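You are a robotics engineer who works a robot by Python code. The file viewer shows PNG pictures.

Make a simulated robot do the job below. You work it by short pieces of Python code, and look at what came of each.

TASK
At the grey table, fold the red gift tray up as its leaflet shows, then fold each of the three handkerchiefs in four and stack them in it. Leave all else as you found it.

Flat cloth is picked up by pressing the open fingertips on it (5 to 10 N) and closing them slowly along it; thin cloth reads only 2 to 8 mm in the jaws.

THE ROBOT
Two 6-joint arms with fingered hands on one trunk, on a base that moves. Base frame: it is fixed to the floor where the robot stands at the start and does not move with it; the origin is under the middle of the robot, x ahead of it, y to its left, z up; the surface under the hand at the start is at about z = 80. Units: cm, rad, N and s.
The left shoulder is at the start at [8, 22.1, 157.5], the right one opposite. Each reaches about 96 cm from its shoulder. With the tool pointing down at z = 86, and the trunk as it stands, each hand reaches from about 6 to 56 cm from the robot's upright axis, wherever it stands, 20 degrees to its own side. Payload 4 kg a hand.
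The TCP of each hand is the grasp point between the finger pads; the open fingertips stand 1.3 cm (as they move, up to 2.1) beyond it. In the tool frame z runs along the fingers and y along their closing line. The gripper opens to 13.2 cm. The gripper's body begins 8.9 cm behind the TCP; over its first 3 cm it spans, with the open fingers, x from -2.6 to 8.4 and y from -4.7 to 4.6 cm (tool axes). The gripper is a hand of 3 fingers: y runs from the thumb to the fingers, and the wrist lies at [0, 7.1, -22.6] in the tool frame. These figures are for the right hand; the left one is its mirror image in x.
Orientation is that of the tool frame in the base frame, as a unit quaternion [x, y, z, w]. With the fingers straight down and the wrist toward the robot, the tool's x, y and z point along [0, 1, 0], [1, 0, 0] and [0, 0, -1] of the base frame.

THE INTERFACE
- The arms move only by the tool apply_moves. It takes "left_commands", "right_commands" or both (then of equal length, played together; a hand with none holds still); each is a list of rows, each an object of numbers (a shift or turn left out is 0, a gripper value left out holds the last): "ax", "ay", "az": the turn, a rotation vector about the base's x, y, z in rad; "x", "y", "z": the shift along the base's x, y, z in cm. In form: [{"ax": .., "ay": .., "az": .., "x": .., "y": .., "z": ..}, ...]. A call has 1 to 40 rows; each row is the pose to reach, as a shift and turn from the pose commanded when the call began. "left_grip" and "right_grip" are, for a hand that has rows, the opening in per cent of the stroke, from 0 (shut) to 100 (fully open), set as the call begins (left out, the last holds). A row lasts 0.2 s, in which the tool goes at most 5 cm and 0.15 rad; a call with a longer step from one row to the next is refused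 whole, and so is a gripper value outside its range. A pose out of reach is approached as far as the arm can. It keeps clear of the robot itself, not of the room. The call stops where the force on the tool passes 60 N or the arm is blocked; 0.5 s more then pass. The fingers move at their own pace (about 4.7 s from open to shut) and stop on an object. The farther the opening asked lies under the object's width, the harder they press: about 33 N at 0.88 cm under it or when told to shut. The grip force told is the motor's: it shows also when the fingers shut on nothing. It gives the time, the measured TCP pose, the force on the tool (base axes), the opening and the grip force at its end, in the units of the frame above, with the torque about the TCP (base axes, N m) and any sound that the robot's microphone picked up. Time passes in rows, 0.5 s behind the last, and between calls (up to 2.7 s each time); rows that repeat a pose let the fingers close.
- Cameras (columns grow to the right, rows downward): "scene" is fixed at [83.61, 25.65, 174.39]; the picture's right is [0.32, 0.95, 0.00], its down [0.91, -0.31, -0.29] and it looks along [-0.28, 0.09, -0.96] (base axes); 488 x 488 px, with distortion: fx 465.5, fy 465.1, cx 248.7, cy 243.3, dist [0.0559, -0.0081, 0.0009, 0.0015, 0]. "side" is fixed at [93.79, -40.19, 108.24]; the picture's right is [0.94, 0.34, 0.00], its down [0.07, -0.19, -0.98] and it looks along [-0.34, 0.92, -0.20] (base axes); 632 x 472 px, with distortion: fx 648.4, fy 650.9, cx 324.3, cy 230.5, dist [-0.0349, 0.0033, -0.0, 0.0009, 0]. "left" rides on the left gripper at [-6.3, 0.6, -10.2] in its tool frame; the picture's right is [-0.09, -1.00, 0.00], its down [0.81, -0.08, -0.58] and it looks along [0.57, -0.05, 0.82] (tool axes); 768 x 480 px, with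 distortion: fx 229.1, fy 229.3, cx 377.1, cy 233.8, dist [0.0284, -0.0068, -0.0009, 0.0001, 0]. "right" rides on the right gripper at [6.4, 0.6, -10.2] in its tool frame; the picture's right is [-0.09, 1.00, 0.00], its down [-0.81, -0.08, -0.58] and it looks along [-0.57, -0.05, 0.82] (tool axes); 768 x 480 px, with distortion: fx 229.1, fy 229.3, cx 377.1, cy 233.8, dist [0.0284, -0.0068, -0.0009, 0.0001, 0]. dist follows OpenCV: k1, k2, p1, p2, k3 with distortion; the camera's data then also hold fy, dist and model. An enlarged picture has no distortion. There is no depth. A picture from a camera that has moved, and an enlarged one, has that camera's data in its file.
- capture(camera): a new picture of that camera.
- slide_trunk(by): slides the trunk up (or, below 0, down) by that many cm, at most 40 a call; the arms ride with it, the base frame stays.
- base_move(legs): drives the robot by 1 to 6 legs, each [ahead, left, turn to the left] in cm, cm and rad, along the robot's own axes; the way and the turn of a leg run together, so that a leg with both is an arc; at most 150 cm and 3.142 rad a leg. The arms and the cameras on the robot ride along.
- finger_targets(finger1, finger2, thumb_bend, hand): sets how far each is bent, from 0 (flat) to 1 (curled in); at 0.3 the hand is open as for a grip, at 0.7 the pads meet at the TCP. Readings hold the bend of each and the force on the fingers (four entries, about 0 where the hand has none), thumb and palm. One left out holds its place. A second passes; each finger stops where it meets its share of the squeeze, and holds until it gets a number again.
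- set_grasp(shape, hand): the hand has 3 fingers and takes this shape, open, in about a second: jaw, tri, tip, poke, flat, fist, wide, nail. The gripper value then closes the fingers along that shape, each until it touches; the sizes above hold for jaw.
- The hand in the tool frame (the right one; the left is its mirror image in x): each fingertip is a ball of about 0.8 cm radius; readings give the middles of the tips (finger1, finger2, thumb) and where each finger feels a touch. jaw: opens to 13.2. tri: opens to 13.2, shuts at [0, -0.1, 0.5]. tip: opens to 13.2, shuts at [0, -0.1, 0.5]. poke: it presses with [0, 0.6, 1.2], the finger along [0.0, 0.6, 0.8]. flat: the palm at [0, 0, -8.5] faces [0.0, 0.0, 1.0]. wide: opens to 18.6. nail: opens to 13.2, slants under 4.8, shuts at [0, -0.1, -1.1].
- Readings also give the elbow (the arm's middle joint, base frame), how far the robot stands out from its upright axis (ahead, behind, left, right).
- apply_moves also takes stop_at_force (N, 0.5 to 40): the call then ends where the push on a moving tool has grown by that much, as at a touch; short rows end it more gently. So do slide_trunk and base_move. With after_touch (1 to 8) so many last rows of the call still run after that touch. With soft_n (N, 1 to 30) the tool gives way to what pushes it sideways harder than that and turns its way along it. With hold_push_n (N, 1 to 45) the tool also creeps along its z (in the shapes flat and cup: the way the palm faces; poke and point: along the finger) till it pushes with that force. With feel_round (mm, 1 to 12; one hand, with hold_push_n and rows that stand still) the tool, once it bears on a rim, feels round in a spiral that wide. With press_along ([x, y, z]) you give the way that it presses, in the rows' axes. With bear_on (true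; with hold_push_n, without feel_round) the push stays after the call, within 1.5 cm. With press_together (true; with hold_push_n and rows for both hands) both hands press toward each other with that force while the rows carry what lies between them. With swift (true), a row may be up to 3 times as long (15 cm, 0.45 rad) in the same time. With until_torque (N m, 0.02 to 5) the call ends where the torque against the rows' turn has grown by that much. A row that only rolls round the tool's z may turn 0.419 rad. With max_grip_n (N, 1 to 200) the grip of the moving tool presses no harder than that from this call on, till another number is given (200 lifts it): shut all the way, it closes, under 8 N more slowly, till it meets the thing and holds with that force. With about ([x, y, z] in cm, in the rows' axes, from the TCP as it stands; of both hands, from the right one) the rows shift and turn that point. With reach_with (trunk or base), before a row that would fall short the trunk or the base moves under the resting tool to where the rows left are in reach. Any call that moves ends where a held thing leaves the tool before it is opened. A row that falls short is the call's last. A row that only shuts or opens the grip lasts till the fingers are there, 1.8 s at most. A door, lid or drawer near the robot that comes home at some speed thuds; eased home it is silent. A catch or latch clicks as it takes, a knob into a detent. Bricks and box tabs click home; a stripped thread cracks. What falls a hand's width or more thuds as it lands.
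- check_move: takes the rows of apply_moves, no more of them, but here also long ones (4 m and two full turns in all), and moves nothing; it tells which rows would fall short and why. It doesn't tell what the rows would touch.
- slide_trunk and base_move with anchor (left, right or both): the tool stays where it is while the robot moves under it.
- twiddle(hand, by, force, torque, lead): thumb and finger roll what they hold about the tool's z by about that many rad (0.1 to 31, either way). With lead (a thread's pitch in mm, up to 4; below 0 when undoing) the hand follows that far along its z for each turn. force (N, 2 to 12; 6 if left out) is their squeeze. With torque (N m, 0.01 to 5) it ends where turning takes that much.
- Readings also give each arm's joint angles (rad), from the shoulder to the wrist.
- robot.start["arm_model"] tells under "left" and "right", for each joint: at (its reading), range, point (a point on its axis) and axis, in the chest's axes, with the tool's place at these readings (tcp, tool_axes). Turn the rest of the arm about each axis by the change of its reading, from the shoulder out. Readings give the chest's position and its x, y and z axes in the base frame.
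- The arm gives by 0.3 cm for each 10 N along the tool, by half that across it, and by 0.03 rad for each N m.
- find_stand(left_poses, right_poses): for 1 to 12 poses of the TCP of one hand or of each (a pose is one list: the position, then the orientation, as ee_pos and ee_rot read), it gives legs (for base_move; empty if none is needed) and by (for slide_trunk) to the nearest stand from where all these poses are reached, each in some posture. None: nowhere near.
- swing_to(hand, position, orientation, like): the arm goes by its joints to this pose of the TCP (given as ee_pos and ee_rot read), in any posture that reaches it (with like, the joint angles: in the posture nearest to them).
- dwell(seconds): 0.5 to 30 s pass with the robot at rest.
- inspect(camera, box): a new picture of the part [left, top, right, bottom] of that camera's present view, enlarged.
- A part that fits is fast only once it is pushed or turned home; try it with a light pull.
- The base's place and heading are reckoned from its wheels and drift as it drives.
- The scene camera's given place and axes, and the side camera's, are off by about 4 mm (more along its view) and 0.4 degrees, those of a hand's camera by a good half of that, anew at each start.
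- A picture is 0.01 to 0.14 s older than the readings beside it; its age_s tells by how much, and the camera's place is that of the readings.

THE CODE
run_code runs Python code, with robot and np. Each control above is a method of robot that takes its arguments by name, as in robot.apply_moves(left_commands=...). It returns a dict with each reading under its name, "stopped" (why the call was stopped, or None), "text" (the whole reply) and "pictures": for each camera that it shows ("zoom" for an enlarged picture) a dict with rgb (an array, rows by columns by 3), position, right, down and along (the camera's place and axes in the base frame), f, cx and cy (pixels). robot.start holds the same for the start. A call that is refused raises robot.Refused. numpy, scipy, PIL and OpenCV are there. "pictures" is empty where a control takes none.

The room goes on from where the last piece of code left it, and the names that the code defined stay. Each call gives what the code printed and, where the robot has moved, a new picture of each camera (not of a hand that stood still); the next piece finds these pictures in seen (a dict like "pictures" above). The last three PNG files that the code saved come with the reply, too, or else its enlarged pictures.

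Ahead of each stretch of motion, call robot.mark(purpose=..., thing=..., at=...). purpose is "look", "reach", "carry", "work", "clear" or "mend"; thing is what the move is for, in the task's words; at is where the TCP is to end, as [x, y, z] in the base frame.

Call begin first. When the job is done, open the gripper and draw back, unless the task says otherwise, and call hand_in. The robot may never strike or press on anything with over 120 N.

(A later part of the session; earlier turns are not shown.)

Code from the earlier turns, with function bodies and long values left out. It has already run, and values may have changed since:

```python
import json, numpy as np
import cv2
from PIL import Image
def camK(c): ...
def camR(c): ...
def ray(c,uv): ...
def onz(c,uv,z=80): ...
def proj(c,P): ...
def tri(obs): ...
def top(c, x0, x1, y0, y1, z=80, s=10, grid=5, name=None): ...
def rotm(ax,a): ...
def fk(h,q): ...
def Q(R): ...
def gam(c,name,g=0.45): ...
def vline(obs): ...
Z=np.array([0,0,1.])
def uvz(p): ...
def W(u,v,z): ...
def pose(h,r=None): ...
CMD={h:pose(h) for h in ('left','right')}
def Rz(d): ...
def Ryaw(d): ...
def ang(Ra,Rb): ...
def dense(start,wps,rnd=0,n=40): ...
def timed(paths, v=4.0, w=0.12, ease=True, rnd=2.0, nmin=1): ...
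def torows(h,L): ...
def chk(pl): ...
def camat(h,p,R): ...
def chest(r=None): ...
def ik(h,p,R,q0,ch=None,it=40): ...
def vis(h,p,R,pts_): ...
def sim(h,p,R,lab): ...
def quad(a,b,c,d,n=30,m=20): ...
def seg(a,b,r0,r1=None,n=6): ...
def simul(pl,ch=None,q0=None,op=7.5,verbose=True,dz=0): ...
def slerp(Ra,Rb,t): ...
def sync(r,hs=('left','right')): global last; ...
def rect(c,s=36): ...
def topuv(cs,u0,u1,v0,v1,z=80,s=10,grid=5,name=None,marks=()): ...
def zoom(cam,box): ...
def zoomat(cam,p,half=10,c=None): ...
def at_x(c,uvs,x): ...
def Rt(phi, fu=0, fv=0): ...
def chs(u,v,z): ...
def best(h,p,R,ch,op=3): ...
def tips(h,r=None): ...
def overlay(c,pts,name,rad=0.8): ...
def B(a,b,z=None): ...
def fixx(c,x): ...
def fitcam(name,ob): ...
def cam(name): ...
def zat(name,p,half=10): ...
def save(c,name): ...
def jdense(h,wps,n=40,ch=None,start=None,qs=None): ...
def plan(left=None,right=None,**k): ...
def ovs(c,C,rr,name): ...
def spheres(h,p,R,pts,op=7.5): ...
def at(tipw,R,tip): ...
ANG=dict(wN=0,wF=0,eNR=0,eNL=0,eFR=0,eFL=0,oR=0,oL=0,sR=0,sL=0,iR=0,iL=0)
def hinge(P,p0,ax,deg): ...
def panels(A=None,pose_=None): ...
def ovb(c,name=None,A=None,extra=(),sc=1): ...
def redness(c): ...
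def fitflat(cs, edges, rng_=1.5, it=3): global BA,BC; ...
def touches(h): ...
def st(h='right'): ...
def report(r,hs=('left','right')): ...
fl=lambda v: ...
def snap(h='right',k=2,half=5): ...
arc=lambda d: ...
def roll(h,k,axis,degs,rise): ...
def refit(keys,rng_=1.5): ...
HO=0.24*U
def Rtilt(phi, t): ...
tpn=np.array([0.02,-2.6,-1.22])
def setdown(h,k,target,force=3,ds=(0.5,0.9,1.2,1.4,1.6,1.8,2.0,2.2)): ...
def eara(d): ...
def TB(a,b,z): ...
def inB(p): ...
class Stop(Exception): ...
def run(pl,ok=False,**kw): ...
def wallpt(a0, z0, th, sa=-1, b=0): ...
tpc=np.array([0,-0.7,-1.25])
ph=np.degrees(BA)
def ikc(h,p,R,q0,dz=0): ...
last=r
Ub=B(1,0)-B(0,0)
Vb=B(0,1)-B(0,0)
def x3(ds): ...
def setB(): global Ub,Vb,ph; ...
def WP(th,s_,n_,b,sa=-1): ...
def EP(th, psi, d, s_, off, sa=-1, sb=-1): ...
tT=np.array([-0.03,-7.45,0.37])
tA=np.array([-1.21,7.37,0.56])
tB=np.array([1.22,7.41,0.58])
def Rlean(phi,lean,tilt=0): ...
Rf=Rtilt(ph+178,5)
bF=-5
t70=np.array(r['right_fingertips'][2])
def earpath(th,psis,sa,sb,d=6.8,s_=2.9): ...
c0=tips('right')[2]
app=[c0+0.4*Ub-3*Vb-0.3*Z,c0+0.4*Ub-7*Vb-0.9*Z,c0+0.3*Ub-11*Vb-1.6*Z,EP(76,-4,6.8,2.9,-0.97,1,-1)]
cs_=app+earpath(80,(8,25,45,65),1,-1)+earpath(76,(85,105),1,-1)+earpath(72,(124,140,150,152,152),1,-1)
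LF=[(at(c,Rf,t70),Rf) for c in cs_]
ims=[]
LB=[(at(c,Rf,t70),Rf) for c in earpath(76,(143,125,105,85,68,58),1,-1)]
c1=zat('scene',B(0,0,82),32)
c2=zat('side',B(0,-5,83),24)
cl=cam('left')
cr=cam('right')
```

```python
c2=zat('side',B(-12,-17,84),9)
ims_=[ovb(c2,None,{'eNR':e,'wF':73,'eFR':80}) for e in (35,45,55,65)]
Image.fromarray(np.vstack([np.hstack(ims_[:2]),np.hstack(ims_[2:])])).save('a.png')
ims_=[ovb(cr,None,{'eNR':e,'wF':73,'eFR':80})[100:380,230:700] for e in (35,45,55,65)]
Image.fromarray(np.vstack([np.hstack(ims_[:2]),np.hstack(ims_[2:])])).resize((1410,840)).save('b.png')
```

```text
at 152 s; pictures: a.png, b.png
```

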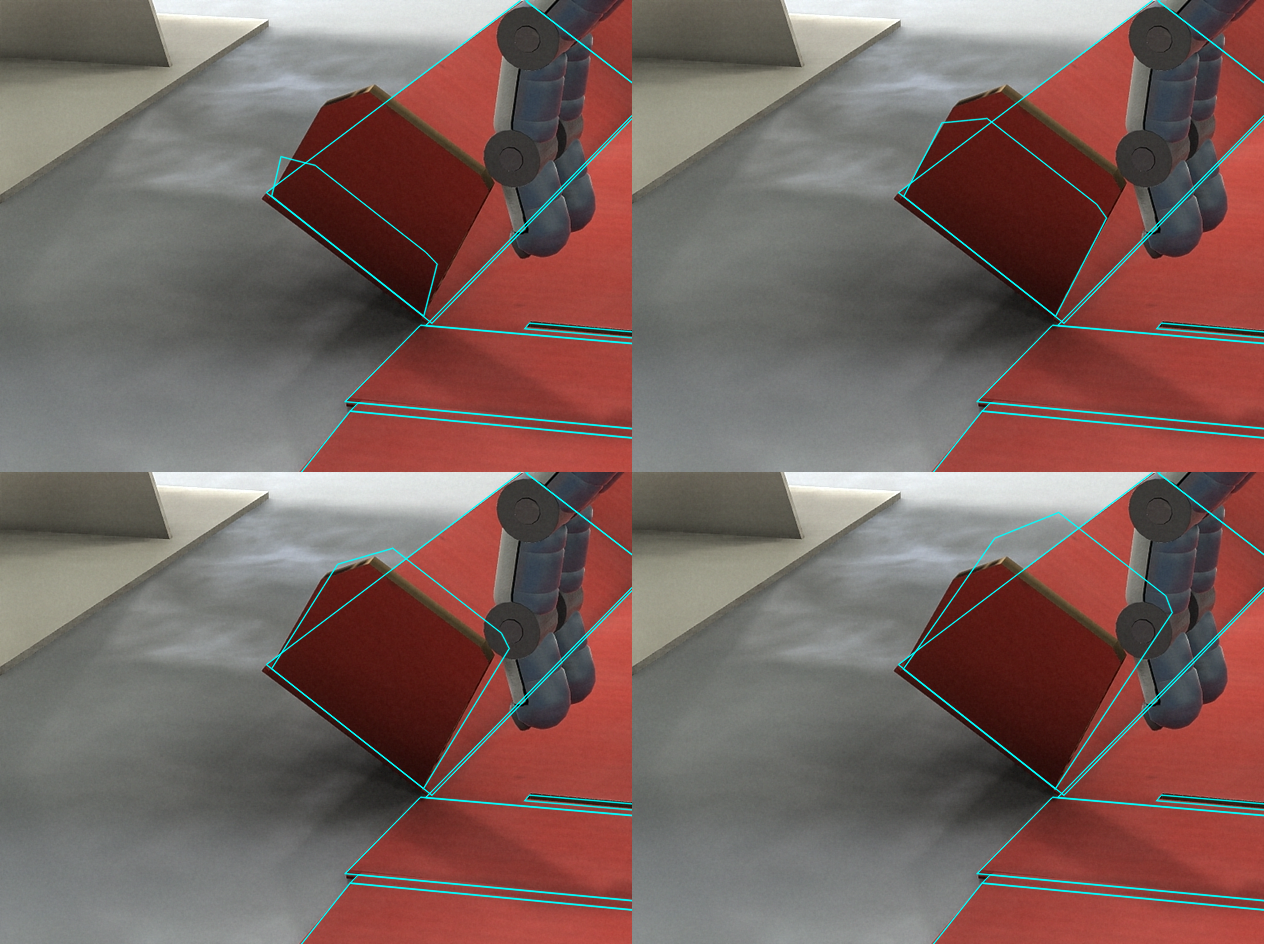

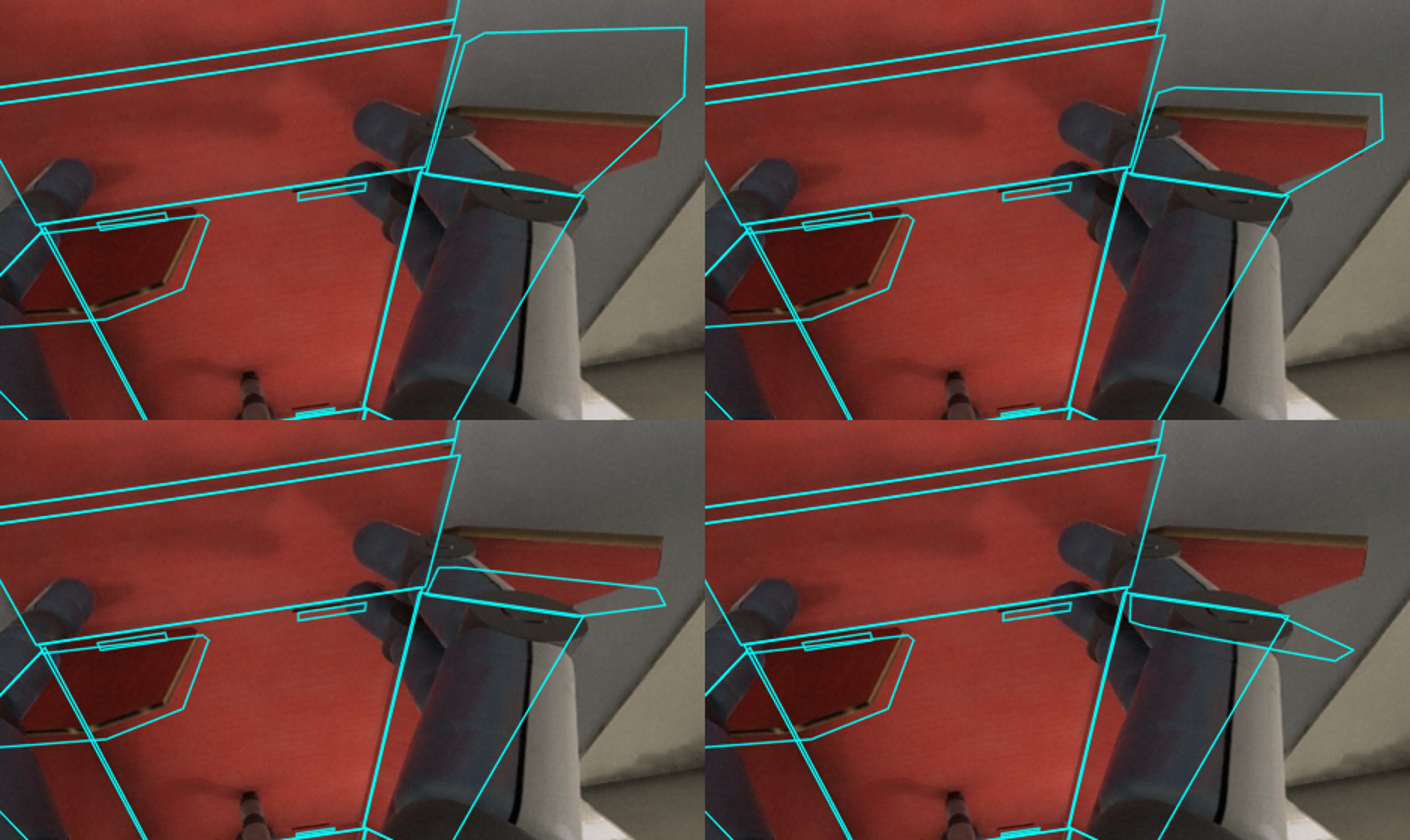

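```python
ANG.update(eNR=50,wF=73,eFR=80,wN=35)
print([ (j['range']) for j in robot.start['arm_model']['left']['joints']] if 'joints' in robot.start['arm_model']['left'] else robot.start['arm_model']['left'])
tf=np.array([0,7.39,0.57]); tth=tT.copy()
def H1(th,s_,tilt,b=-4,n=-0.97,phi=180):
    R=Rtilt(ph+phi,tilt); p=at(WP(th,s_,n,b),R,tf); return p,R
for th,s_,tl,n in ((35,6.6,3,-1.5),(35,5.4,3,-0.97),(50,4.9,6,-0.97),(65,4.6,9,-0.97),(78,4.4,11,-0.97),(87,4.3,12,-0.97),(87,4.0,12,-0.97)):
    p,R=H1(th,s_,tl,n=n)
    print(th,inB(p+R@tf-HO).round(2),inB(p+R@tth-HO).round(2),ikc('right',p,R,last['right_joint angles']))
R=Rtilt(ph+180,3)
for z in (88,86,84,82.3):
    p=at(TB(-16.7,-4,z),R,tf); print(z,ikc('right',p,R,last['right_joint angles']))
```

```text
{'at': [-0.00087, 0.64158, 0.0, 0.98663, -0.00087, -1.82631, -0.00017], 'range': [[-1.8675, 1.8675], [-1.15192, 2.16421], [0.0, 0.0], [0.03491, 2.56563], [-2.86234, 2.86234], [-2.00713, 2.00713], [-3.00197, 3.00197]], 'point': [[7.4, 21.97, 10.42], [7.44, 21.97, 0.06], [14.2, 21.97, -8.93], [33.02, 21.97, -27.63], [44.17, 21.96, -30.75], [67.38, 21.94, -29.33], [66.03, 21.95, -36.2]], 'axis': [[-0.0036, -0.0007, 1.0], [-0.0009, -1.0, -0.0007], [0.0, 0.0, 0.0], [-0.0009, -1.0, -0.0007], [-0.9981, 0.0009, -0.0608], [-0.0008, -1.0, -0.0016], [0.1935, -0.0017, 0.9811]], 'slides': [False, False, False, False, False, False, False], 'tcp': [72.07, 21.97, -52.51], 'tool_axes': [[0.001, 1.0, 0.0015], [0.876, -0.0016, 0.4824], [0.4824, 0.0009, -0.876]]}
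35 [-16.68  -4.02  82.71] [-1.85 -3.99 82.13] e0.000 j4 1.43 mg 0.81(j6) cl 0.4
35 [-15.39  -4.02  82.45] [-0.56 -3.99 81.88] e0.000 j4 1.40 mg 0.79(j6) cl 0.4
50 [-14.3   -4.02  83.28] [ 0.48 -3.99 81.93] e0.000 j4 1.37 mg 0.70(j6) cl 1.2
65 [-13.23  -4.02  83.91] [ 1.46 -3.99 81.79] e0.000 j4 1.33 mg 0.63(j6) cl 2.3
78 [-12.27  -4.02  84.25] [ 2.33 -3.99 81.62] e0.000 j4 1.29 mg 0.59(j6) cl 3.2
87 [-11.6   -4.02  84.39] [ 2.95 -3.99 81.5 ] e0.000 j4 1.26 mg 0.56(j6) cl 3.8
87 [-11.59  -4.02  84.09] [ 2.97 -3.99 81.2 ] e0.000 j4 1.25 mg 0.57(j6) cl 3.8
88 e0.000 j4 1.63 mg 0.73(j6) cl 2.2
86 e0.000 j4 1.56 mg 0.76(j6) cl 1.5
84 e0.000 j4 1.49 mg 0.79(j6) cl 0.8
82.3 e0.000 j4 1.42 mg 0.83(j6) cl 0.2
at 152 s; pictures: none, as the robot has not moved
```

```python
def Rr(phi,t,rho):  # azimuth phi in the blank frame, tilt toward fingers, roll about tool y
    R=Rtilt(ph+phi,t); return rotm(R[:,1],np.radians(rho))@R
for phi,rho,b in ((180,0,-4),(180,10,-4),(180,-10,-4),(200,10,-8),(200,-10,-8),(200,0,-8),(210,15,-9),(210,-15,-9),(180,0,-9)):
    R=Rr(phi,5,rho); p=at(TB(-16.6,b,82.9),R,tf)
    print(phi,rho,b,'toolz',uvz(R[:,2]).round(2),inB(p+R@tth-HO).round(2),ikc('right',p,R,last['right_joint angles']))
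```

```text
180 0 -4 toolz [-0.09  0.01 -1.  ] [-2.04 -3.99 81.81] e0.000 j4 1.43 mg 0.78(j6) cl 0.5
180 10 -4 toolz [-0.1  -0.17 -0.98] [-2.04 -3.96 81.8 ] e0.000 j4 1.33 mg 0.81(j6) cl 0.8
180 -10 -4 toolz [-0.07  0.18 -0.98] [-2.04 -4.03 81.81] e0.000 j4 1.48 mg 0.70(j6) cl 0.2
200 10 -8 toolz [-0.04 -0.19 -0.98] [-2.95 -2.9  81.8 ] e0.000 j4 1.43 mg 0.41(j6) cl 0.2
200 -10 -8 toolz [-0.13  0.15 -0.98] [-2.93 -2.96 81.81] e0.000 j4 1.49 mg 0.05(j6) cl 0.2
200 0 -8 toolz [-0.08 -0.02 -1.  ] [-2.94 -2.93 81.81] e0.000 j4 1.48 mg 0.26(j6) cl 0.3
210 15 -9 toolz [ 0.03 -0.27 -0.96] [-4.06 -1.55 81.79] e0.000 j4 1.44 mg 0.28(j6) cl -0.0
210 -15 -9 toolz [-0.19  0.2  -0.96] [-4.01 -1.64 81.81] e0.000 j4 1.46 mg -0.33(j6) cl 0.1
180 0 -9 toolz [-0.09  0.01 -1.  ] [-2.04 -8.99 81.81] e0.000 j4 1.50 mg 0.64(j6) cl 0.3
at 152 s; pictures: none, as the robot has not moved
```

```python
ch=chest()
for phi in (0,-25,25):
  for tl in (0,-5,-10):
    out=[]
    for a,z in ((-16.7,88),(-16.7,82.6),(-11.6,81.3-tl*0.25)):
        R=Rtilt(ph+phi,tl); p=at(TB(a,-8,z),R,tth); out.append(ikc('right',p,R,[0,0.3,0,1,0,-1.7,0.6]))
    print(phi,tl,out)
for dz in (0,3.5):
    R=Rr(180,5,5); p=at(TB(-16.6,-4,82.9),R,tf); print(dz,ikc('right',p,R,last['right_joint angles'],dz))
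    R=Rtilt(ph,-5); p=at(TB(-11.6,-8,82.5),R,tth); print(dz,ikc('right',p,R,[0,0.3,0,1,0,-1.7,0.6],dz))
# left-hand poses to come
tpl=np.array([0,-2.6,-1.22]); tfl=np.array([0,2.6,-1.22])
for nm,P in (('FL0',EP(73,0,6.8,4.2,-1,1,1)),('FL150',EP(73,150,6.8,4.2,-1,1,1)),('NL0',EP(87,0,6.8,4.2,-1,-1,1)),('NL150',EP(87,150,6.8,4.2,-1,-1,1))):
    for fu in (0,-10,10):
        R=Rt(ph+90,fu); print(nm,fu,ikc('left',at(P,R,[0,-3.2,.4]),R,last['left_joint angles']))
for b,z in ((27.3,81.05),(22,90),(13,94)):
    R=Rtilt(ph+90,-12); print(b,z,ikc('left',at(TB(0,b,z),R,tfl),R,last['left_joint angles']))
```

```text
0 0 ['e0.000 j4 1.36 mg -0.10(j5) cl 5.3', 'e0.000 j4 1.14 mg 0.07(j5) cl 5.3', 'e0.000 j4 0.84 mg 0.17(j5) cl 10.2']
0 -5 ['e0.000 j4 1.25 mg -0.13(j5) cl 6.3', 'e0.000 j4 0.99 mg 0.05(j5) cl 7.1', 'e0.000 j4 0.71 mg 0.13(j5) cl 12.7']
0 -10 ['e0.000 j4 1.11 mg -0.15(j5) cl 7.8', 'e0.000 j4 0.81 mg 0.06(j5) cl 9.5', 'e0.000 j4 0.52 mg 0.13(j5) cl 16.2']
-25 0 ['e0.000 j4 1.48 mg 0.01(j5) cl 3.9', 'e0.000 j4 1.27 mg 0.16(j5) cl 3.3', 'e0.000 j4 1.02 mg 0.22(j5) cl 7.1']
-25 -5 ['e0.000 j4 1.38 mg -0.03(j5) cl 4.3', 'e0.000 j4 1.16 mg 0.13(j5) cl 4.3', 'e0.000 j4 0.94 mg 0.16(j5) cl 8.7']
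-25 -10 ['e0.000 j4 1.28 mg -0.05(j5) cl 5.1', 'e0.000 j4 1.02 mg 0.11(j5) cl 5.8', 'e0.000 j4 0.84 mg 0.12(j5) cl 10.5']
25 0 ['e0.000 j4 1.30 mg -0.15(j5) cl 5.9', 'e0.000 j4 1.06 mg 0.03(j5) cl 6.1', 'e0.000 j4 0.74 mg 0.16(j5) cl 11.4']
25 -5 ['e0.000 j4 1.17 mg -0.17(j5) cl 7.2', 'e0.000 j4 0.89 mg 0.03(j5) cl 8.3', 'e0.000 j4 0.56 mg 0.15(j5) cl 14.6']
25 -10 ['e0.000 j4 1.01 mg -0.18(j5) cl 8.9', 'e0.000 j4 0.66 mg 0.06(j5) cl 11.3', 'e0.012 j4 0.28 mg 0.20(j5) cl 20.3']
0 e0.000 j4 1.38 mg 0.80(j6) cl 0.6
0 e0.000 j4 0.71 mg 0.14(j5) cl 12.7
3.5 e0.000 j4 1.23 mg 0.87(j6) cl 3.2
3.5 e0.012 j4 0.14 mg 0.10(j3) cl 19.5
FL0 0 e0.098 j4 0.30 mg 0.26(j3) cl 27.8
FL0 -10 e0.205 j4 0.30 mg 0.26(j3) cl 29.0
FL0 10 e0.000 j4 0.45 mg 0.41(j3) cl 19.2
FL150 0 e0.000 j4 0.83 mg 0.67(j5) cl 12.9
FL150 -10 e0.000 j4 0.31 mg 0.27(j3) cl 22.7
FL150 10 e0.000 j4 1.04 mg 0.76(j5) cl 8.6
NL0 0 e0.000 j4 1.46 mg 0.35(j5) cl 1.2
NL0 -10 e0.000 j4 1.33 mg 0.26(j5) cl 2.6
NL0 10 e0.000 j4 1.55 mg 0.46(j5) cl 1.3
NL150 0 e0.000 j4 1.38 mg 0.57(j5) cl 2.3
NL150 -10 e0.000 j4 1.23 mg 0.46(j5) cl 4.4
NL150 10 e0.000 j4 1.49 mg 0.71(j5) cl 1.0
27.3 81.05 e0.000 j4 0.50 mg 0.47(j3) cl 13.7
22 90 e0.000 j4 1.19 mg 0.31(j5) cl 7.0
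13 94 e0.000 j4 1.40 mg 0.38(j5) cl 6.0
at 152 s; pictures: none, as the robot has not moved
```

```python
p0,R0=CMD['right']
def HS(th,s_,tl,b=-7.5,n=-0.97,phi=0):
    R=Rtilt(ph+phi,tl); return at(WP(th,s_,n,b),R,tth),R
Ra=Rtilt(ph+95,3); Rb_=Rtilt(ph+35,8); Rc=Rtilt(ph+5,6)
up=plan(right=[(p0+5.3*Z+0.7*Ub,R0)],v=3.5)
keep=CMD['right']; CMD['right']=up['right'][-1]
wps=[(TB(-3,-12,90.6),Ra),(at(TB(-14.5,-10,87.5),Rb_,tth),Rb_),(at(TB(-16.9,-7.8,85.3),Rc,tth),Rc),(at(TB(-16.8,-7.5,82.7),Rtilt(ph,1),tth),Rtilt(ph,1))]
pl=plan(right=wps,v=3.5,w=0.13,rnd=1.0)
CMD['right']=pl['right'][-1]
sw=[HS(35,5.6,-2),HS(50,5.2,-5),HS(65,5,-7),HS(77,4.7,-9),HS(84,4.4,-9)]
pl2=plan(right=sw,v=1.0,w=0.05,rnd=0.3)
CMD['right']=keep
o=simul({'right':up['right']+pl['right']+pl2['right']}); print(len(up['right']),len(pl['right']),len(pl2['right']))
print(o['right'][1][:,1].round(2))
for p,R in (pl['right']+pl2['right'])[::2]: print(inB(p+R@tth-HO).round(1),inB(p+R@tf-HO).round(1))
print(chk({'right':(up['right']+pl['right']+pl2['right'])[::2]}))
```

```text
right n 36 ikerr 0.000 margin -0.08 (j5 row 20) stand 3.2 (row 0) wall 14.7 q [-0.3   0.48  0.    0.64  0.3  -1.92  0.36]
arm-arm 2.2 (row 35)
2 26 8
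[ 0.2   0.18  0.27  0.42  0.59  0.75  0.77  0.69  0.61  0.53  0.44  0.36  0.28  0.21  0.14  0.08  0.03 -0.01 -0.04 -0.07 -0.08 -0.08 -0.07 -0.05 -0.03  0.
  0.04  0.08  0.08  0.08  0.07  0.05  0.04  0.05  0.07  0.08]
[  7.9 -17.8  89.4] [ -6.9 -16.5  90.5]
[  6.9 -18.6  89.5] [ -7.1 -13.9  90.5]
[  5.4 -19.4  89.6] [ -7.  -11.3  90.5]
[  3.5 -19.9  89.7] [-6.5 -8.9 90.5]
[  1.2 -20.   89.7] [-5.6 -6.9 90.4]
[ -1.2 -19.7  89.8] [-4.5 -5.3 90.4]
[ -4.1 -18.7  89.6] [-3.6 -3.9 90.3]
[ -7.3 -16.9  89. ] [-3.1 -2.7 90. ]
[-10.4 -14.6  88.4] [-2.7 -1.9 89.8]
[-13.2 -11.9  87.8] [-2.6 -1.6 89.5]
[-15.3  -9.7  87.1] [-2.5 -2.4 88.9]
[-16.6  -8.6  86. ] [-2.3 -4.8 87.5]
[-17.1  -7.7  83.9] [-2.3 -7.  84.6]
[-16.7  -7.5  82.7] [-1.8 -7.5 82.5]
[-15.3  -7.5  82.8] [-0.4 -7.5 81.9]
[-13.7  -7.5  84. ] [ 1.  -7.5 82.2]
[-12.2  -7.5  84.5] [ 2.4 -7.5 82. ]
{'stopped': None, 'text': 'right hand would fall short: row 10, 11, 12, 13, 14 (row 10: joint 5 at its end (1 is at the shoulder); short by 0.6 cm and 0.07 rad; another posture of the arm reaches the last pose; with reach_with the robot looks for a place from which the rows are in reach)\nright fingertips at the last pose, as now bent (base frame): [[72.2, 40.2, 82.4], [72.3, 37.8, 82.4], [61.4, 38.0, 84.2]]', 'right hand would fall short': 'row 10, 11, 12, 13, 14 (row 10: joint 5 at its end (1 is at the shoulder); short by 0.6 cm and 0.07 rad; another posture of the arm reaches the last pose; with reach_with the robot looks for a place from which the rows are in reach)', 'right fingertips at the last pose, as now bent (base frame)': [[72.2, 40.2, 82.4], [72.3, 37.8, 82.4], [61.4, 38.0, 84.2]], 'pictures': {}}
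at 152 s; pictures: scene, side
```

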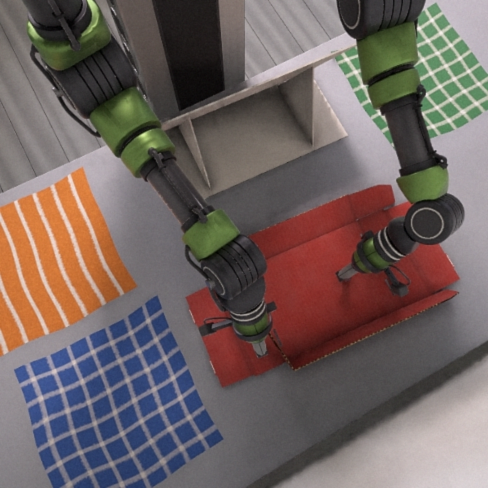

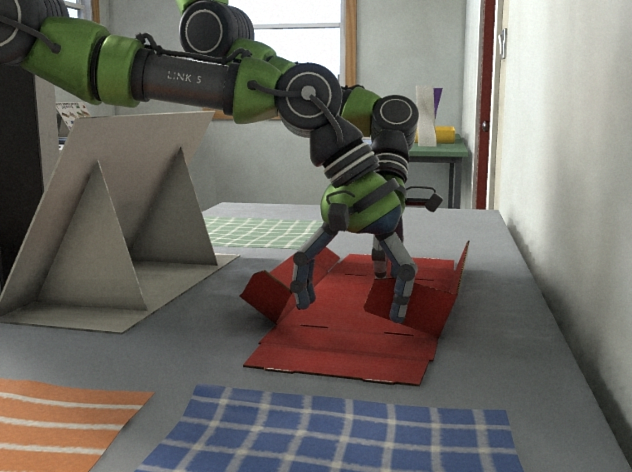

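```python
def ppts(A=None,step=0.35):
    out={}
    for k,P in panels(A).items():
        if k.startswith('slot'): continue
        c=P.mean(0); _,_,Vt=np.linalg.svd(P-c); Q=(P-c)@Vt[:2].T
        g=np.stack(np.meshgrid(np.arange(Q[:,0].min(),Q[:,0].max(),step),np.arange(Q[:,1].min(),Q[:,1].max(),step)),-1).reshape(-1,2)
        m=np.array([cv2.pointPolygonTest(Q.astype(np.float32),(float(x),float(y)),False)>=0 for x,y in g])
        E=np.vstack([P[i]+(P[(i+1)%len(P)]-P[i])*np.linspace(0,1,40)[:,None] for i in range(len(P))])
        out[k]=np.vstack([g[m]@Vt[:2]+c,E])+HO
    return out
from scipy.spatial import cKDTree
def digits(p,R,op,tz=0.45):
    T=lambda x,y,z:p+R@np.array([x,y,z]); L=[]
    my=op+(7.8-7.45)+(7.45-op)*0.62
    for x,sy in ((1.2,1),(-1.2,1),(0,-1)):
        L+=seg(T(x,sy*op,tz),T(x,sy*(op+my)/2+sy*0.3,tz-2.3),0.8,1.0,4)+seg(T(x,sy*(op+my)/2+sy*0.3,tz-2.3),T(x,sy*my,tz-6),1.0,1.3,4)
    return np.array([a for a,b in L]),np.array([b for a,b in L])
def clr(L,op,A=None,tz=0.45,skip=()):
    PP={k:cKDTree(v) for k,v in ppts(A).items() if k not in skip}; out=[]
    for i,(p,R) in enumerate(L):
        C,rr=digits(p,R,op[i] if np.ndim(op) else op,tz); d={k:(T.query(C)[0]-rr).min()-0.15 for k,T in PP.items()}; k=min(d,key=d.get); out.append('%s%.1f'%(k,d[k]))
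    return ' '.join(out)
keep=CMD['right']; CMD['right']=up['right'][-1]
Ra=Rt(ph+95,4); Rb_=Rt(ph+35,12); Rc=Rt(ph-8,10); Rd=Rt(ph-3,1)
wps=[(TB(-1,-11,90.3),Ra),(TB(-2.5,-8.5,87.8),Rb_),(at(TB(-15,-7.2,85.7),Rc,tth),Rc),(at(TB(-17.2,-7.3,84.6),Rt(ph-6,6),tth),Rt(ph-6,6)),(at(TB(-16.8,-7.5,82.7),Rd,tth),Rd)]
pl=plan(right=wps,v=3.0,w=0.13,rnd=0.8)
CMD['right']=pl['right'][-1]
pl2=plan(right=sw,v=1.0,w=0.05,rnd=0.3)
CMD['right']=keep
o=simul({'right':up['right']+pl['right']+pl2['right']}); print(len(up['right']),len(pl['right']),len(pl2['right']))
print(o['right'][1][:,1].round(2))
print(clr(up['right'],5.63)); print(clr(pl['right'],7.45))
print(chk({'right':(up['right']+pl['right']+pl2['right'])})['text'][:200])
```

```text
right n 39 ikerr 0.000 margin 0.02 (j5 row 23) stand 3.2 (row 0) wall 14.7 q [-0.3   0.48  0.    0.64  0.3  -1.92  0.36]
arm-arm 2.2 (row 38)
2 29 8
[0.2  0.18 0.27 0.42 0.6  0.77 0.8  0.73 0.65 0.57 0.49 0.41 0.33 0.25 0.2  0.15 0.11 0.08 0.06 0.04 0.03 0.03 0.03 0.02 0.02 0.03 0.05 0.08 0.08 0.08 0.08
 0.08 0.08 0.07 0.05 0.04 0.05 0.07 0.08]
eNR0.9 eFR3.1
eNR2.4 eNR3.1 eNR4.1 eFR4.3 eFR4.4 eFR4.5 eFR4.6 eFR4.5 eFR4.4 eFR4.3 eFR4.2 eFR4.3 eFR4.6 eNR4.0 eNR3.1 eNR2.5 eNR2.4 eNR2.4 eNR2.5 eNR2.7 eNR2.9 eNR3.0 wN2.7 wN2.0 wN1.4 wN0.9 wN0.5 wN0.8 wN0.8
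right hand would fall short: row 28, 29, 30, 31, 32, 33 (row 28: joint 6 at its end (1 is at the shoulder); short by 0.3 cm and 2.653 rad; another posture of the arm reaches the last pose; with reach_
at 152 s; pictures: scene, side
```

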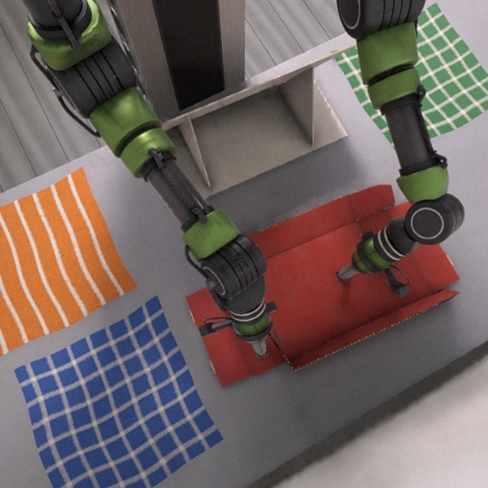

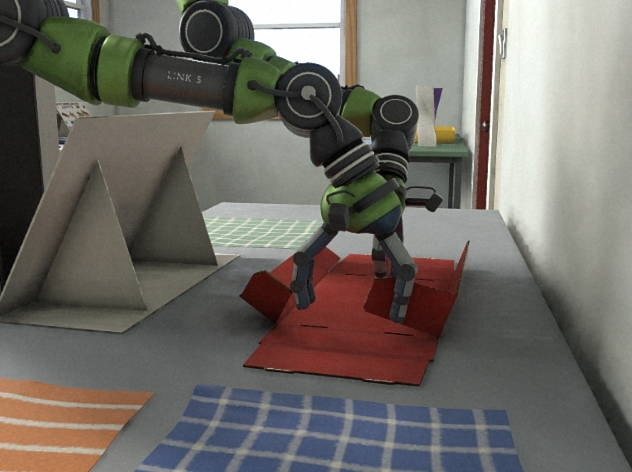

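```python
_torows=torows
def torows(h,L):
    rows=_torows(h,L); prev=np.zeros(3)
    for r_ in rows:
        v=np.array([r_['ax'],r_['ay'],r_['az']]); n=np.linalg.norm(v)
        if n>1e-6:
            w=v*(n-2*np.pi)/n
            if np.linalg.norm(w-prev)<np.linalg.norm(v-prev): v=w
        r_['ax'],r_['ay'],r_['az']=map(float,v); prev=v
    return rows
print(chk({'right':(up['right']+pl['right']+pl2['right'])})['text'][:300])
```

```text
every row is in reach
right fingertips at the last pose, as now bent (base frame): [[72.6, 40.2, 82.3], [72.7, 37.8, 82.3], [61.8, 38.0, 84.1]]
at 152 s; pictures: scene, side
```

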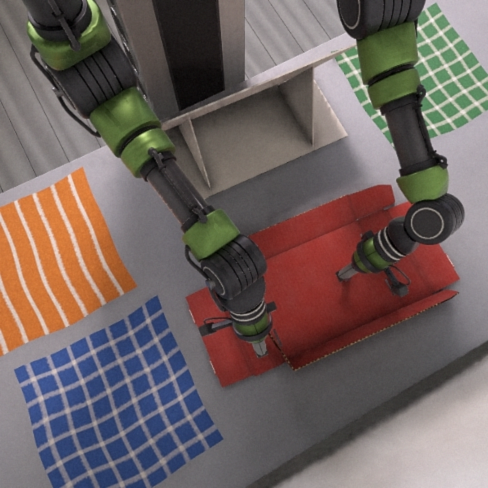

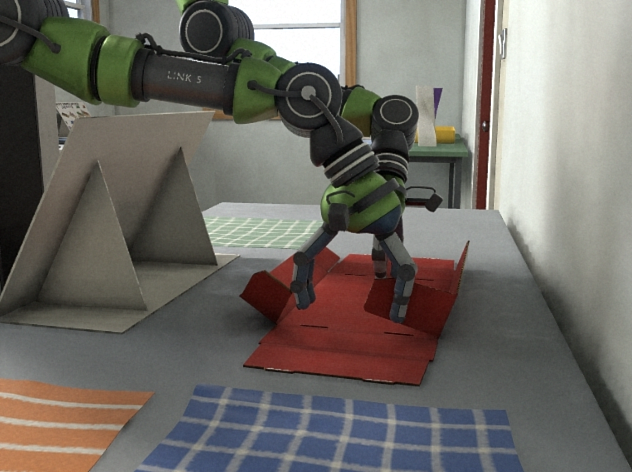

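```python
robot.mark(purpose='reach',thing='near long wall of the gift tray',at=fl(pl['right'][-1][0]))
run(up,quiet=True)
run(pl,right_grip=100); st('right')
c2=zat('side',B(-8,-8,85),13); ovb(c2,'a.png',extra=tips('right'),sc=1.5)
```

```text
t 159.5 stopped: 
right uvz [67.88 26.23 83.28] F(uvz) [ 0.38 -0.17  0.7 ] open 13.19 gf 0.1 ff [0.0, 0.0, 0.0, 0.1, 0.0, 0.0] dev [0.04 0.01 0.08]
   tips [[75.38, 26.43, 82.92], [75.08, 24.05, 82.94], [60.42, 27.25, 82.76]] touch [] other F [-2.34 -1.72 32.4 ]
at 159 s; pictures: scene, right, side, a.png
```

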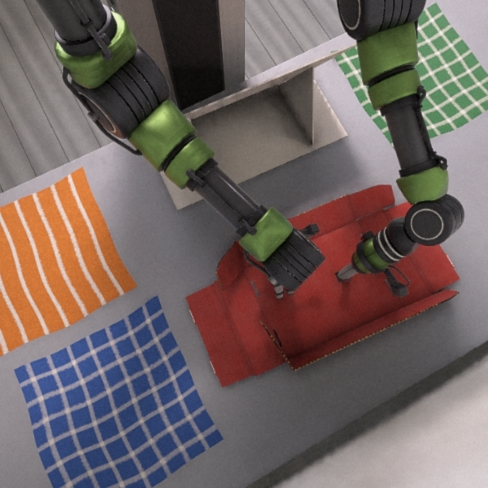

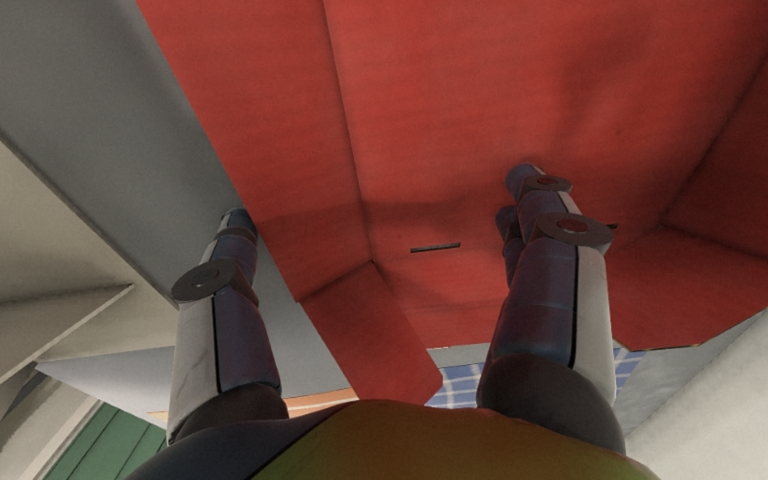

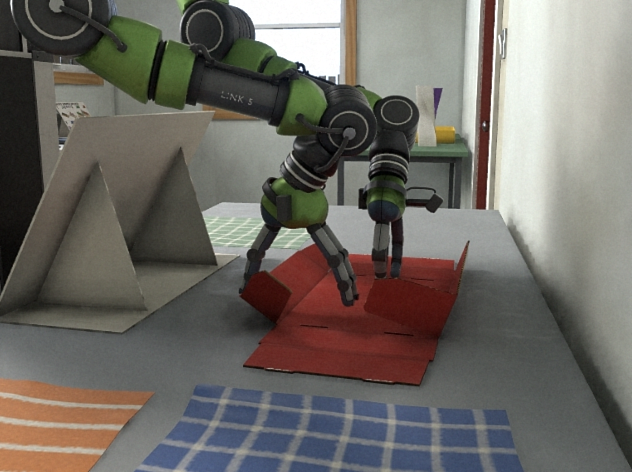

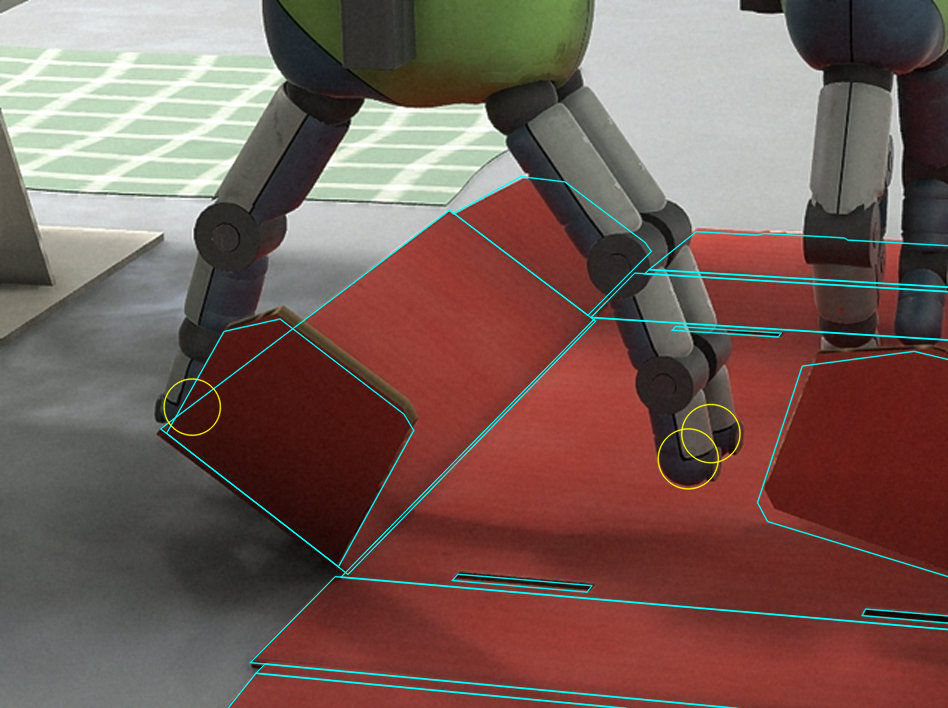

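```python
R=Rt(ph,0)
sw=[(at(TB(a,-7.5,z),R,tth),R) for a,z in ((-16.3,82.8),(-15.0,83.9),(-14.1,83.5),(-13.55,82.0))]
pl=plan(right=sw,v=0.9,w=0.05,rnd=0.3); o=simul(pl)
robot.mark(purpose='work',thing='near long wall of the gift tray (raise it and hold the floor)',at=fl(pl['right'][-1][0]-0.7*Z))
p,R=pl['right'][-1]
r=run({'right':pl['right']+[(p-d*Z,R) for d in (0.3,0.5,0.7,0.9,1.1)]},stop_at_force=9,ok=True); st('right')
c2=zat('side',B(-8,-8,85),13); ovb(c2,'a.png',{'wN':85},extra=tips('right'),sc=1.5)
```

```text
right n 9 ikerr 0.000 margin 0.05 (j5 row 4) stand 5.0 (row 0) wall 20.4 q [-0.36  0.26  0.    1.    0.26 -1.89  0.4 ]
arm-arm 3.8 (row 8)
t 161.8 stopped: stopped in row 7 (right hand): the force on the tool changed by as much as was asked; the commanded pose now l
right uvz [69.73 26.68 84.35] F(uvz) [-6.15 -0.33  5.4 ] open 13.11 gf 0.0 ff [0.1, 0.0, 0.0, 0.0, 7.8, 0.0] dev [0. 0. 0.]
   tips [[77.17, 27.56, 83.84], [77.09, 25.16, 83.87], [62.2, 27.0, 83.98]] touch [None, None, array([63.29, 26.9 , 85.05])] other F [-0.19  0.64 31.4 ]
at 162 s; pictures: scene, right, side, a.png
```

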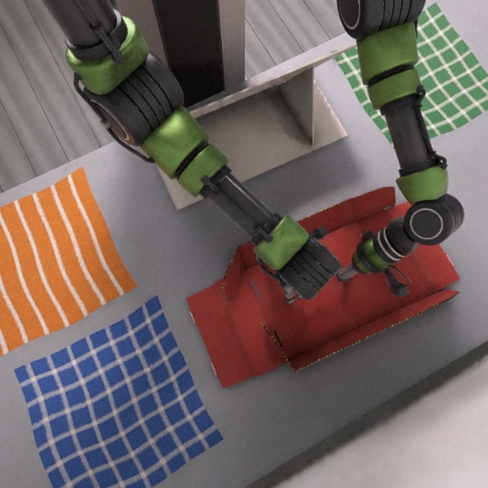

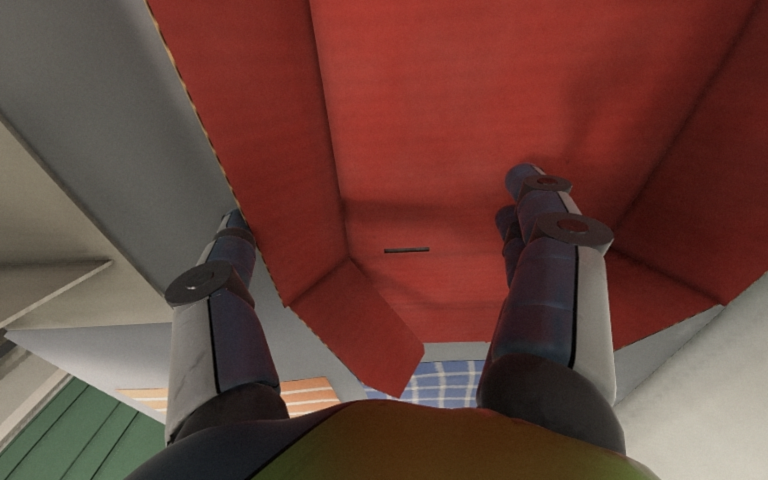

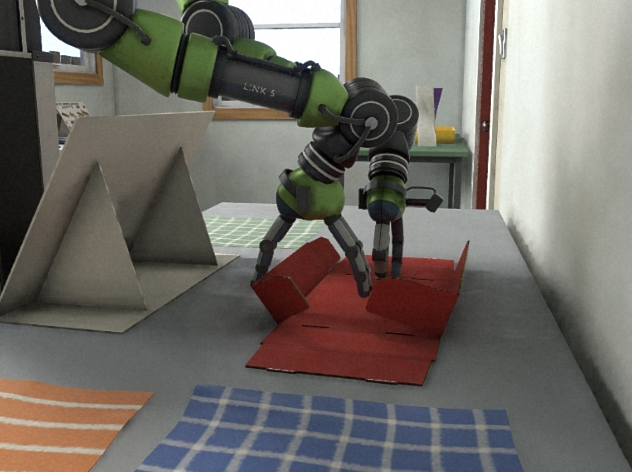

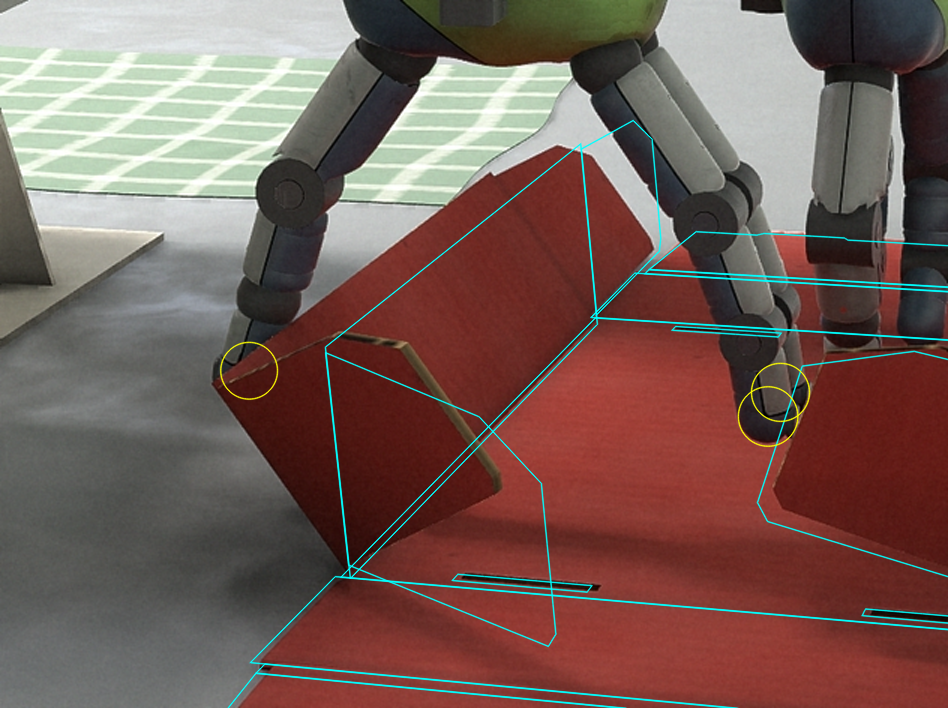

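```python
R=Rt(ph,0)
sw=[(at(TB(a+0.15,-7.5,z),R,tth),R) for a,z in ((-14.7,84.7),(-13.4,85.3),(-12.0,85.55),(-12.9,84.4),(-13.3,83),(-13.6,81.9))]
pl=plan(right=sw,v=0.7,w=0.05,rnd=0.2); o=simul(pl)
p,R=pl['right'][-1]
r=run({'right':pl['right']+[(p-d*Z,R) for d in (0.3,0.5,0.7,0.9,1.1)]},stop_at_force=12,ok=True); st('right')
c2=zat('side',B(-8,-8,85),13); ovb(c2,'a.png',{'wN':85},extra=tips('right'),sc=1.5)
```

```text
right n 13 ikerr 0.000 margin 0.01 (j5 row 3) stand 6.5 (row 1) wall 18.9 q [-0.35  0.26  0.    0.98  0.26 -1.88  0.39]
arm-arm 3.7 (row 10)
t 165.2 stopped: stopped in row 11 (right hand): the force on the tool changed by as much as was asked; the commanded pose now 
right uvz [71.6  26.61 85.05] F(uvz) [-6.01 -0.66  9.6 ] open 13.17 gf 0.1 ff [0.0, 0.0, 0.1, 0.0, 10.9, 0.0] dev [0. 0. 0.]
   tips [[79.03, 27.46, 84.46], [78.94, 25.06, 84.49], [64.06, 26.97, 84.75]] touch [None, None, array([65.33, 26.97, 86.13])] other F [-0.5   3.44 34.5 ]
at 165 s; pictures: scene, right, side, a.png
```

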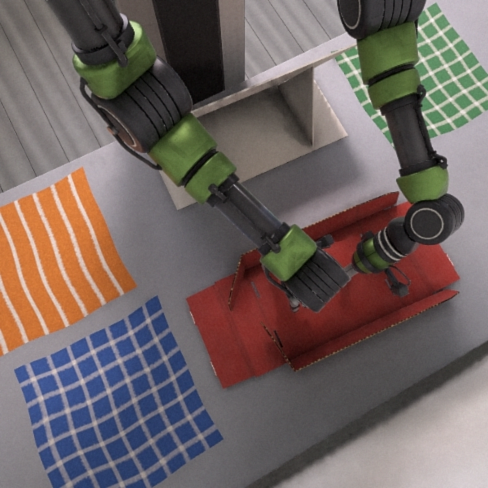

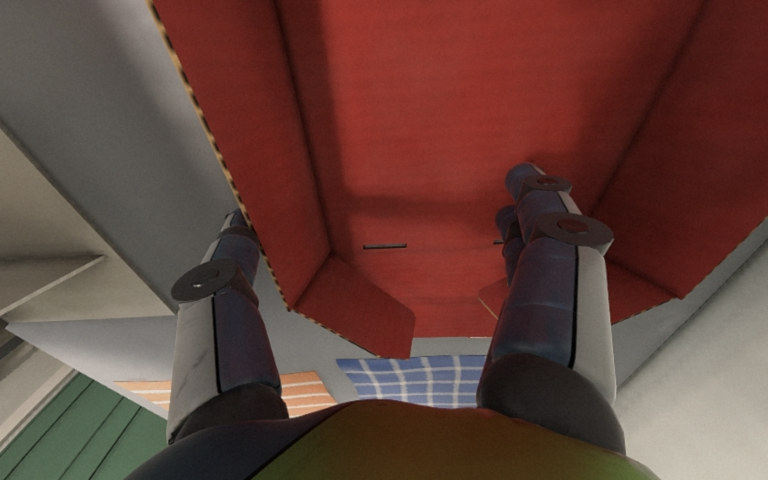

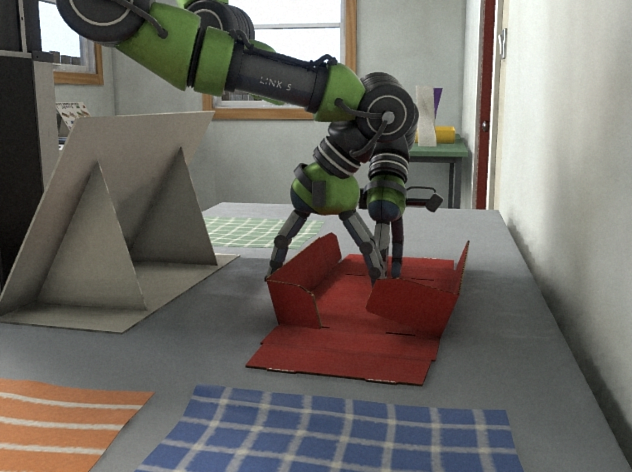

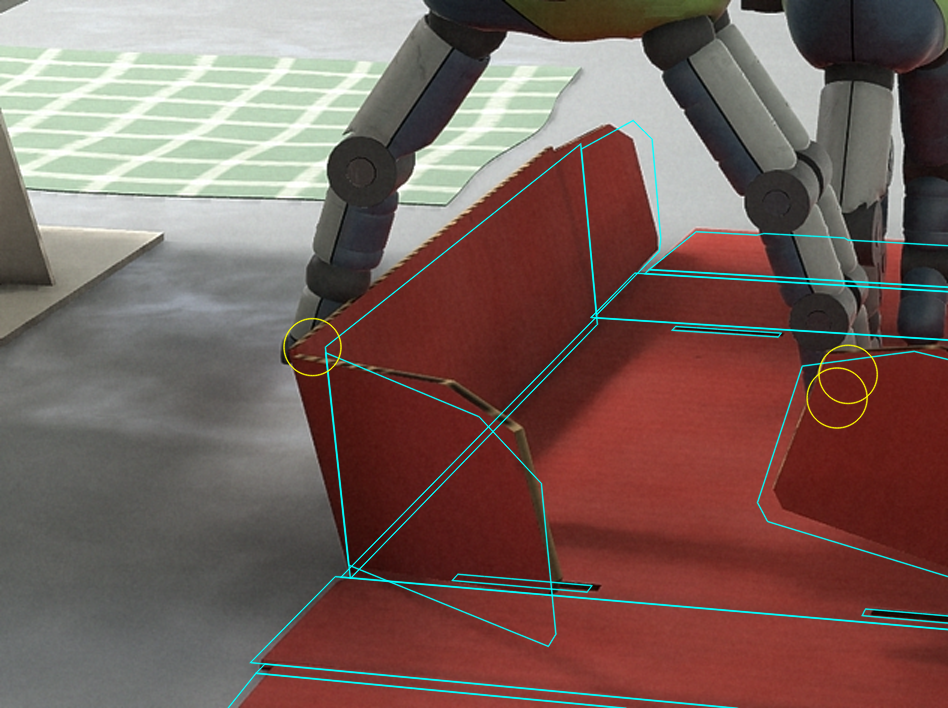

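```python
R=Rt(ph,0); print(inB(tips('right')[2]-HO))
sw=[(at(TB(a,-7.5,z),R,tth),R) for a,z in ((-12.6,84.9),(-11.85,84.85),(-12.0,84.1),(-12.35,83.2),(-12.7,82.2),(-13.25,81.6))]
pl=plan(right=sw,v=0.5,w=0.05,rnd=0.1); o=simul(pl)
p,R=pl['right'][-1]
r=run({'right':pl['right']+[(p-d*Z,R) for d in (0.2,0.4,0.6,0.8)]},stop_at_force=14,ok=True); st('right')
c2=zat('side',B(-8,-8,85),13); ovb(c2,'a.png',{'wN':85},extra=tips('right'),sc=1.5)
```

```text
[-13.44  -7.48  84.75]
right n 12 ikerr 0.000 margin 0.02 (j5 row 0) stand 8.0 (row 1) wall 18.7 q [-0.35  0.28  0.    0.95  0.26 -1.87  0.39]
arm-arm 3.3 (row 7)
t 169.0 stopped: 
right uvz [71.56 26.59 81.42] F(uvz) [-3.93  0.19 10.9 ] open 13.19 gf 0.0 ff [0.1, 0.1, 0.0, 0.1, 8.7, 0.0] dev [0.12 0.03 0.12]
   tips [[79.02, 27.39, 81.07], [78.91, 24.99, 81.11], [63.94, 27.05, 80.8]] touch [None, None, array([66.93, 26.88, 86.45])] other F [-2.08  2.6  35.  ]
at 169 s; pictures: scene, right, side, a.png
```

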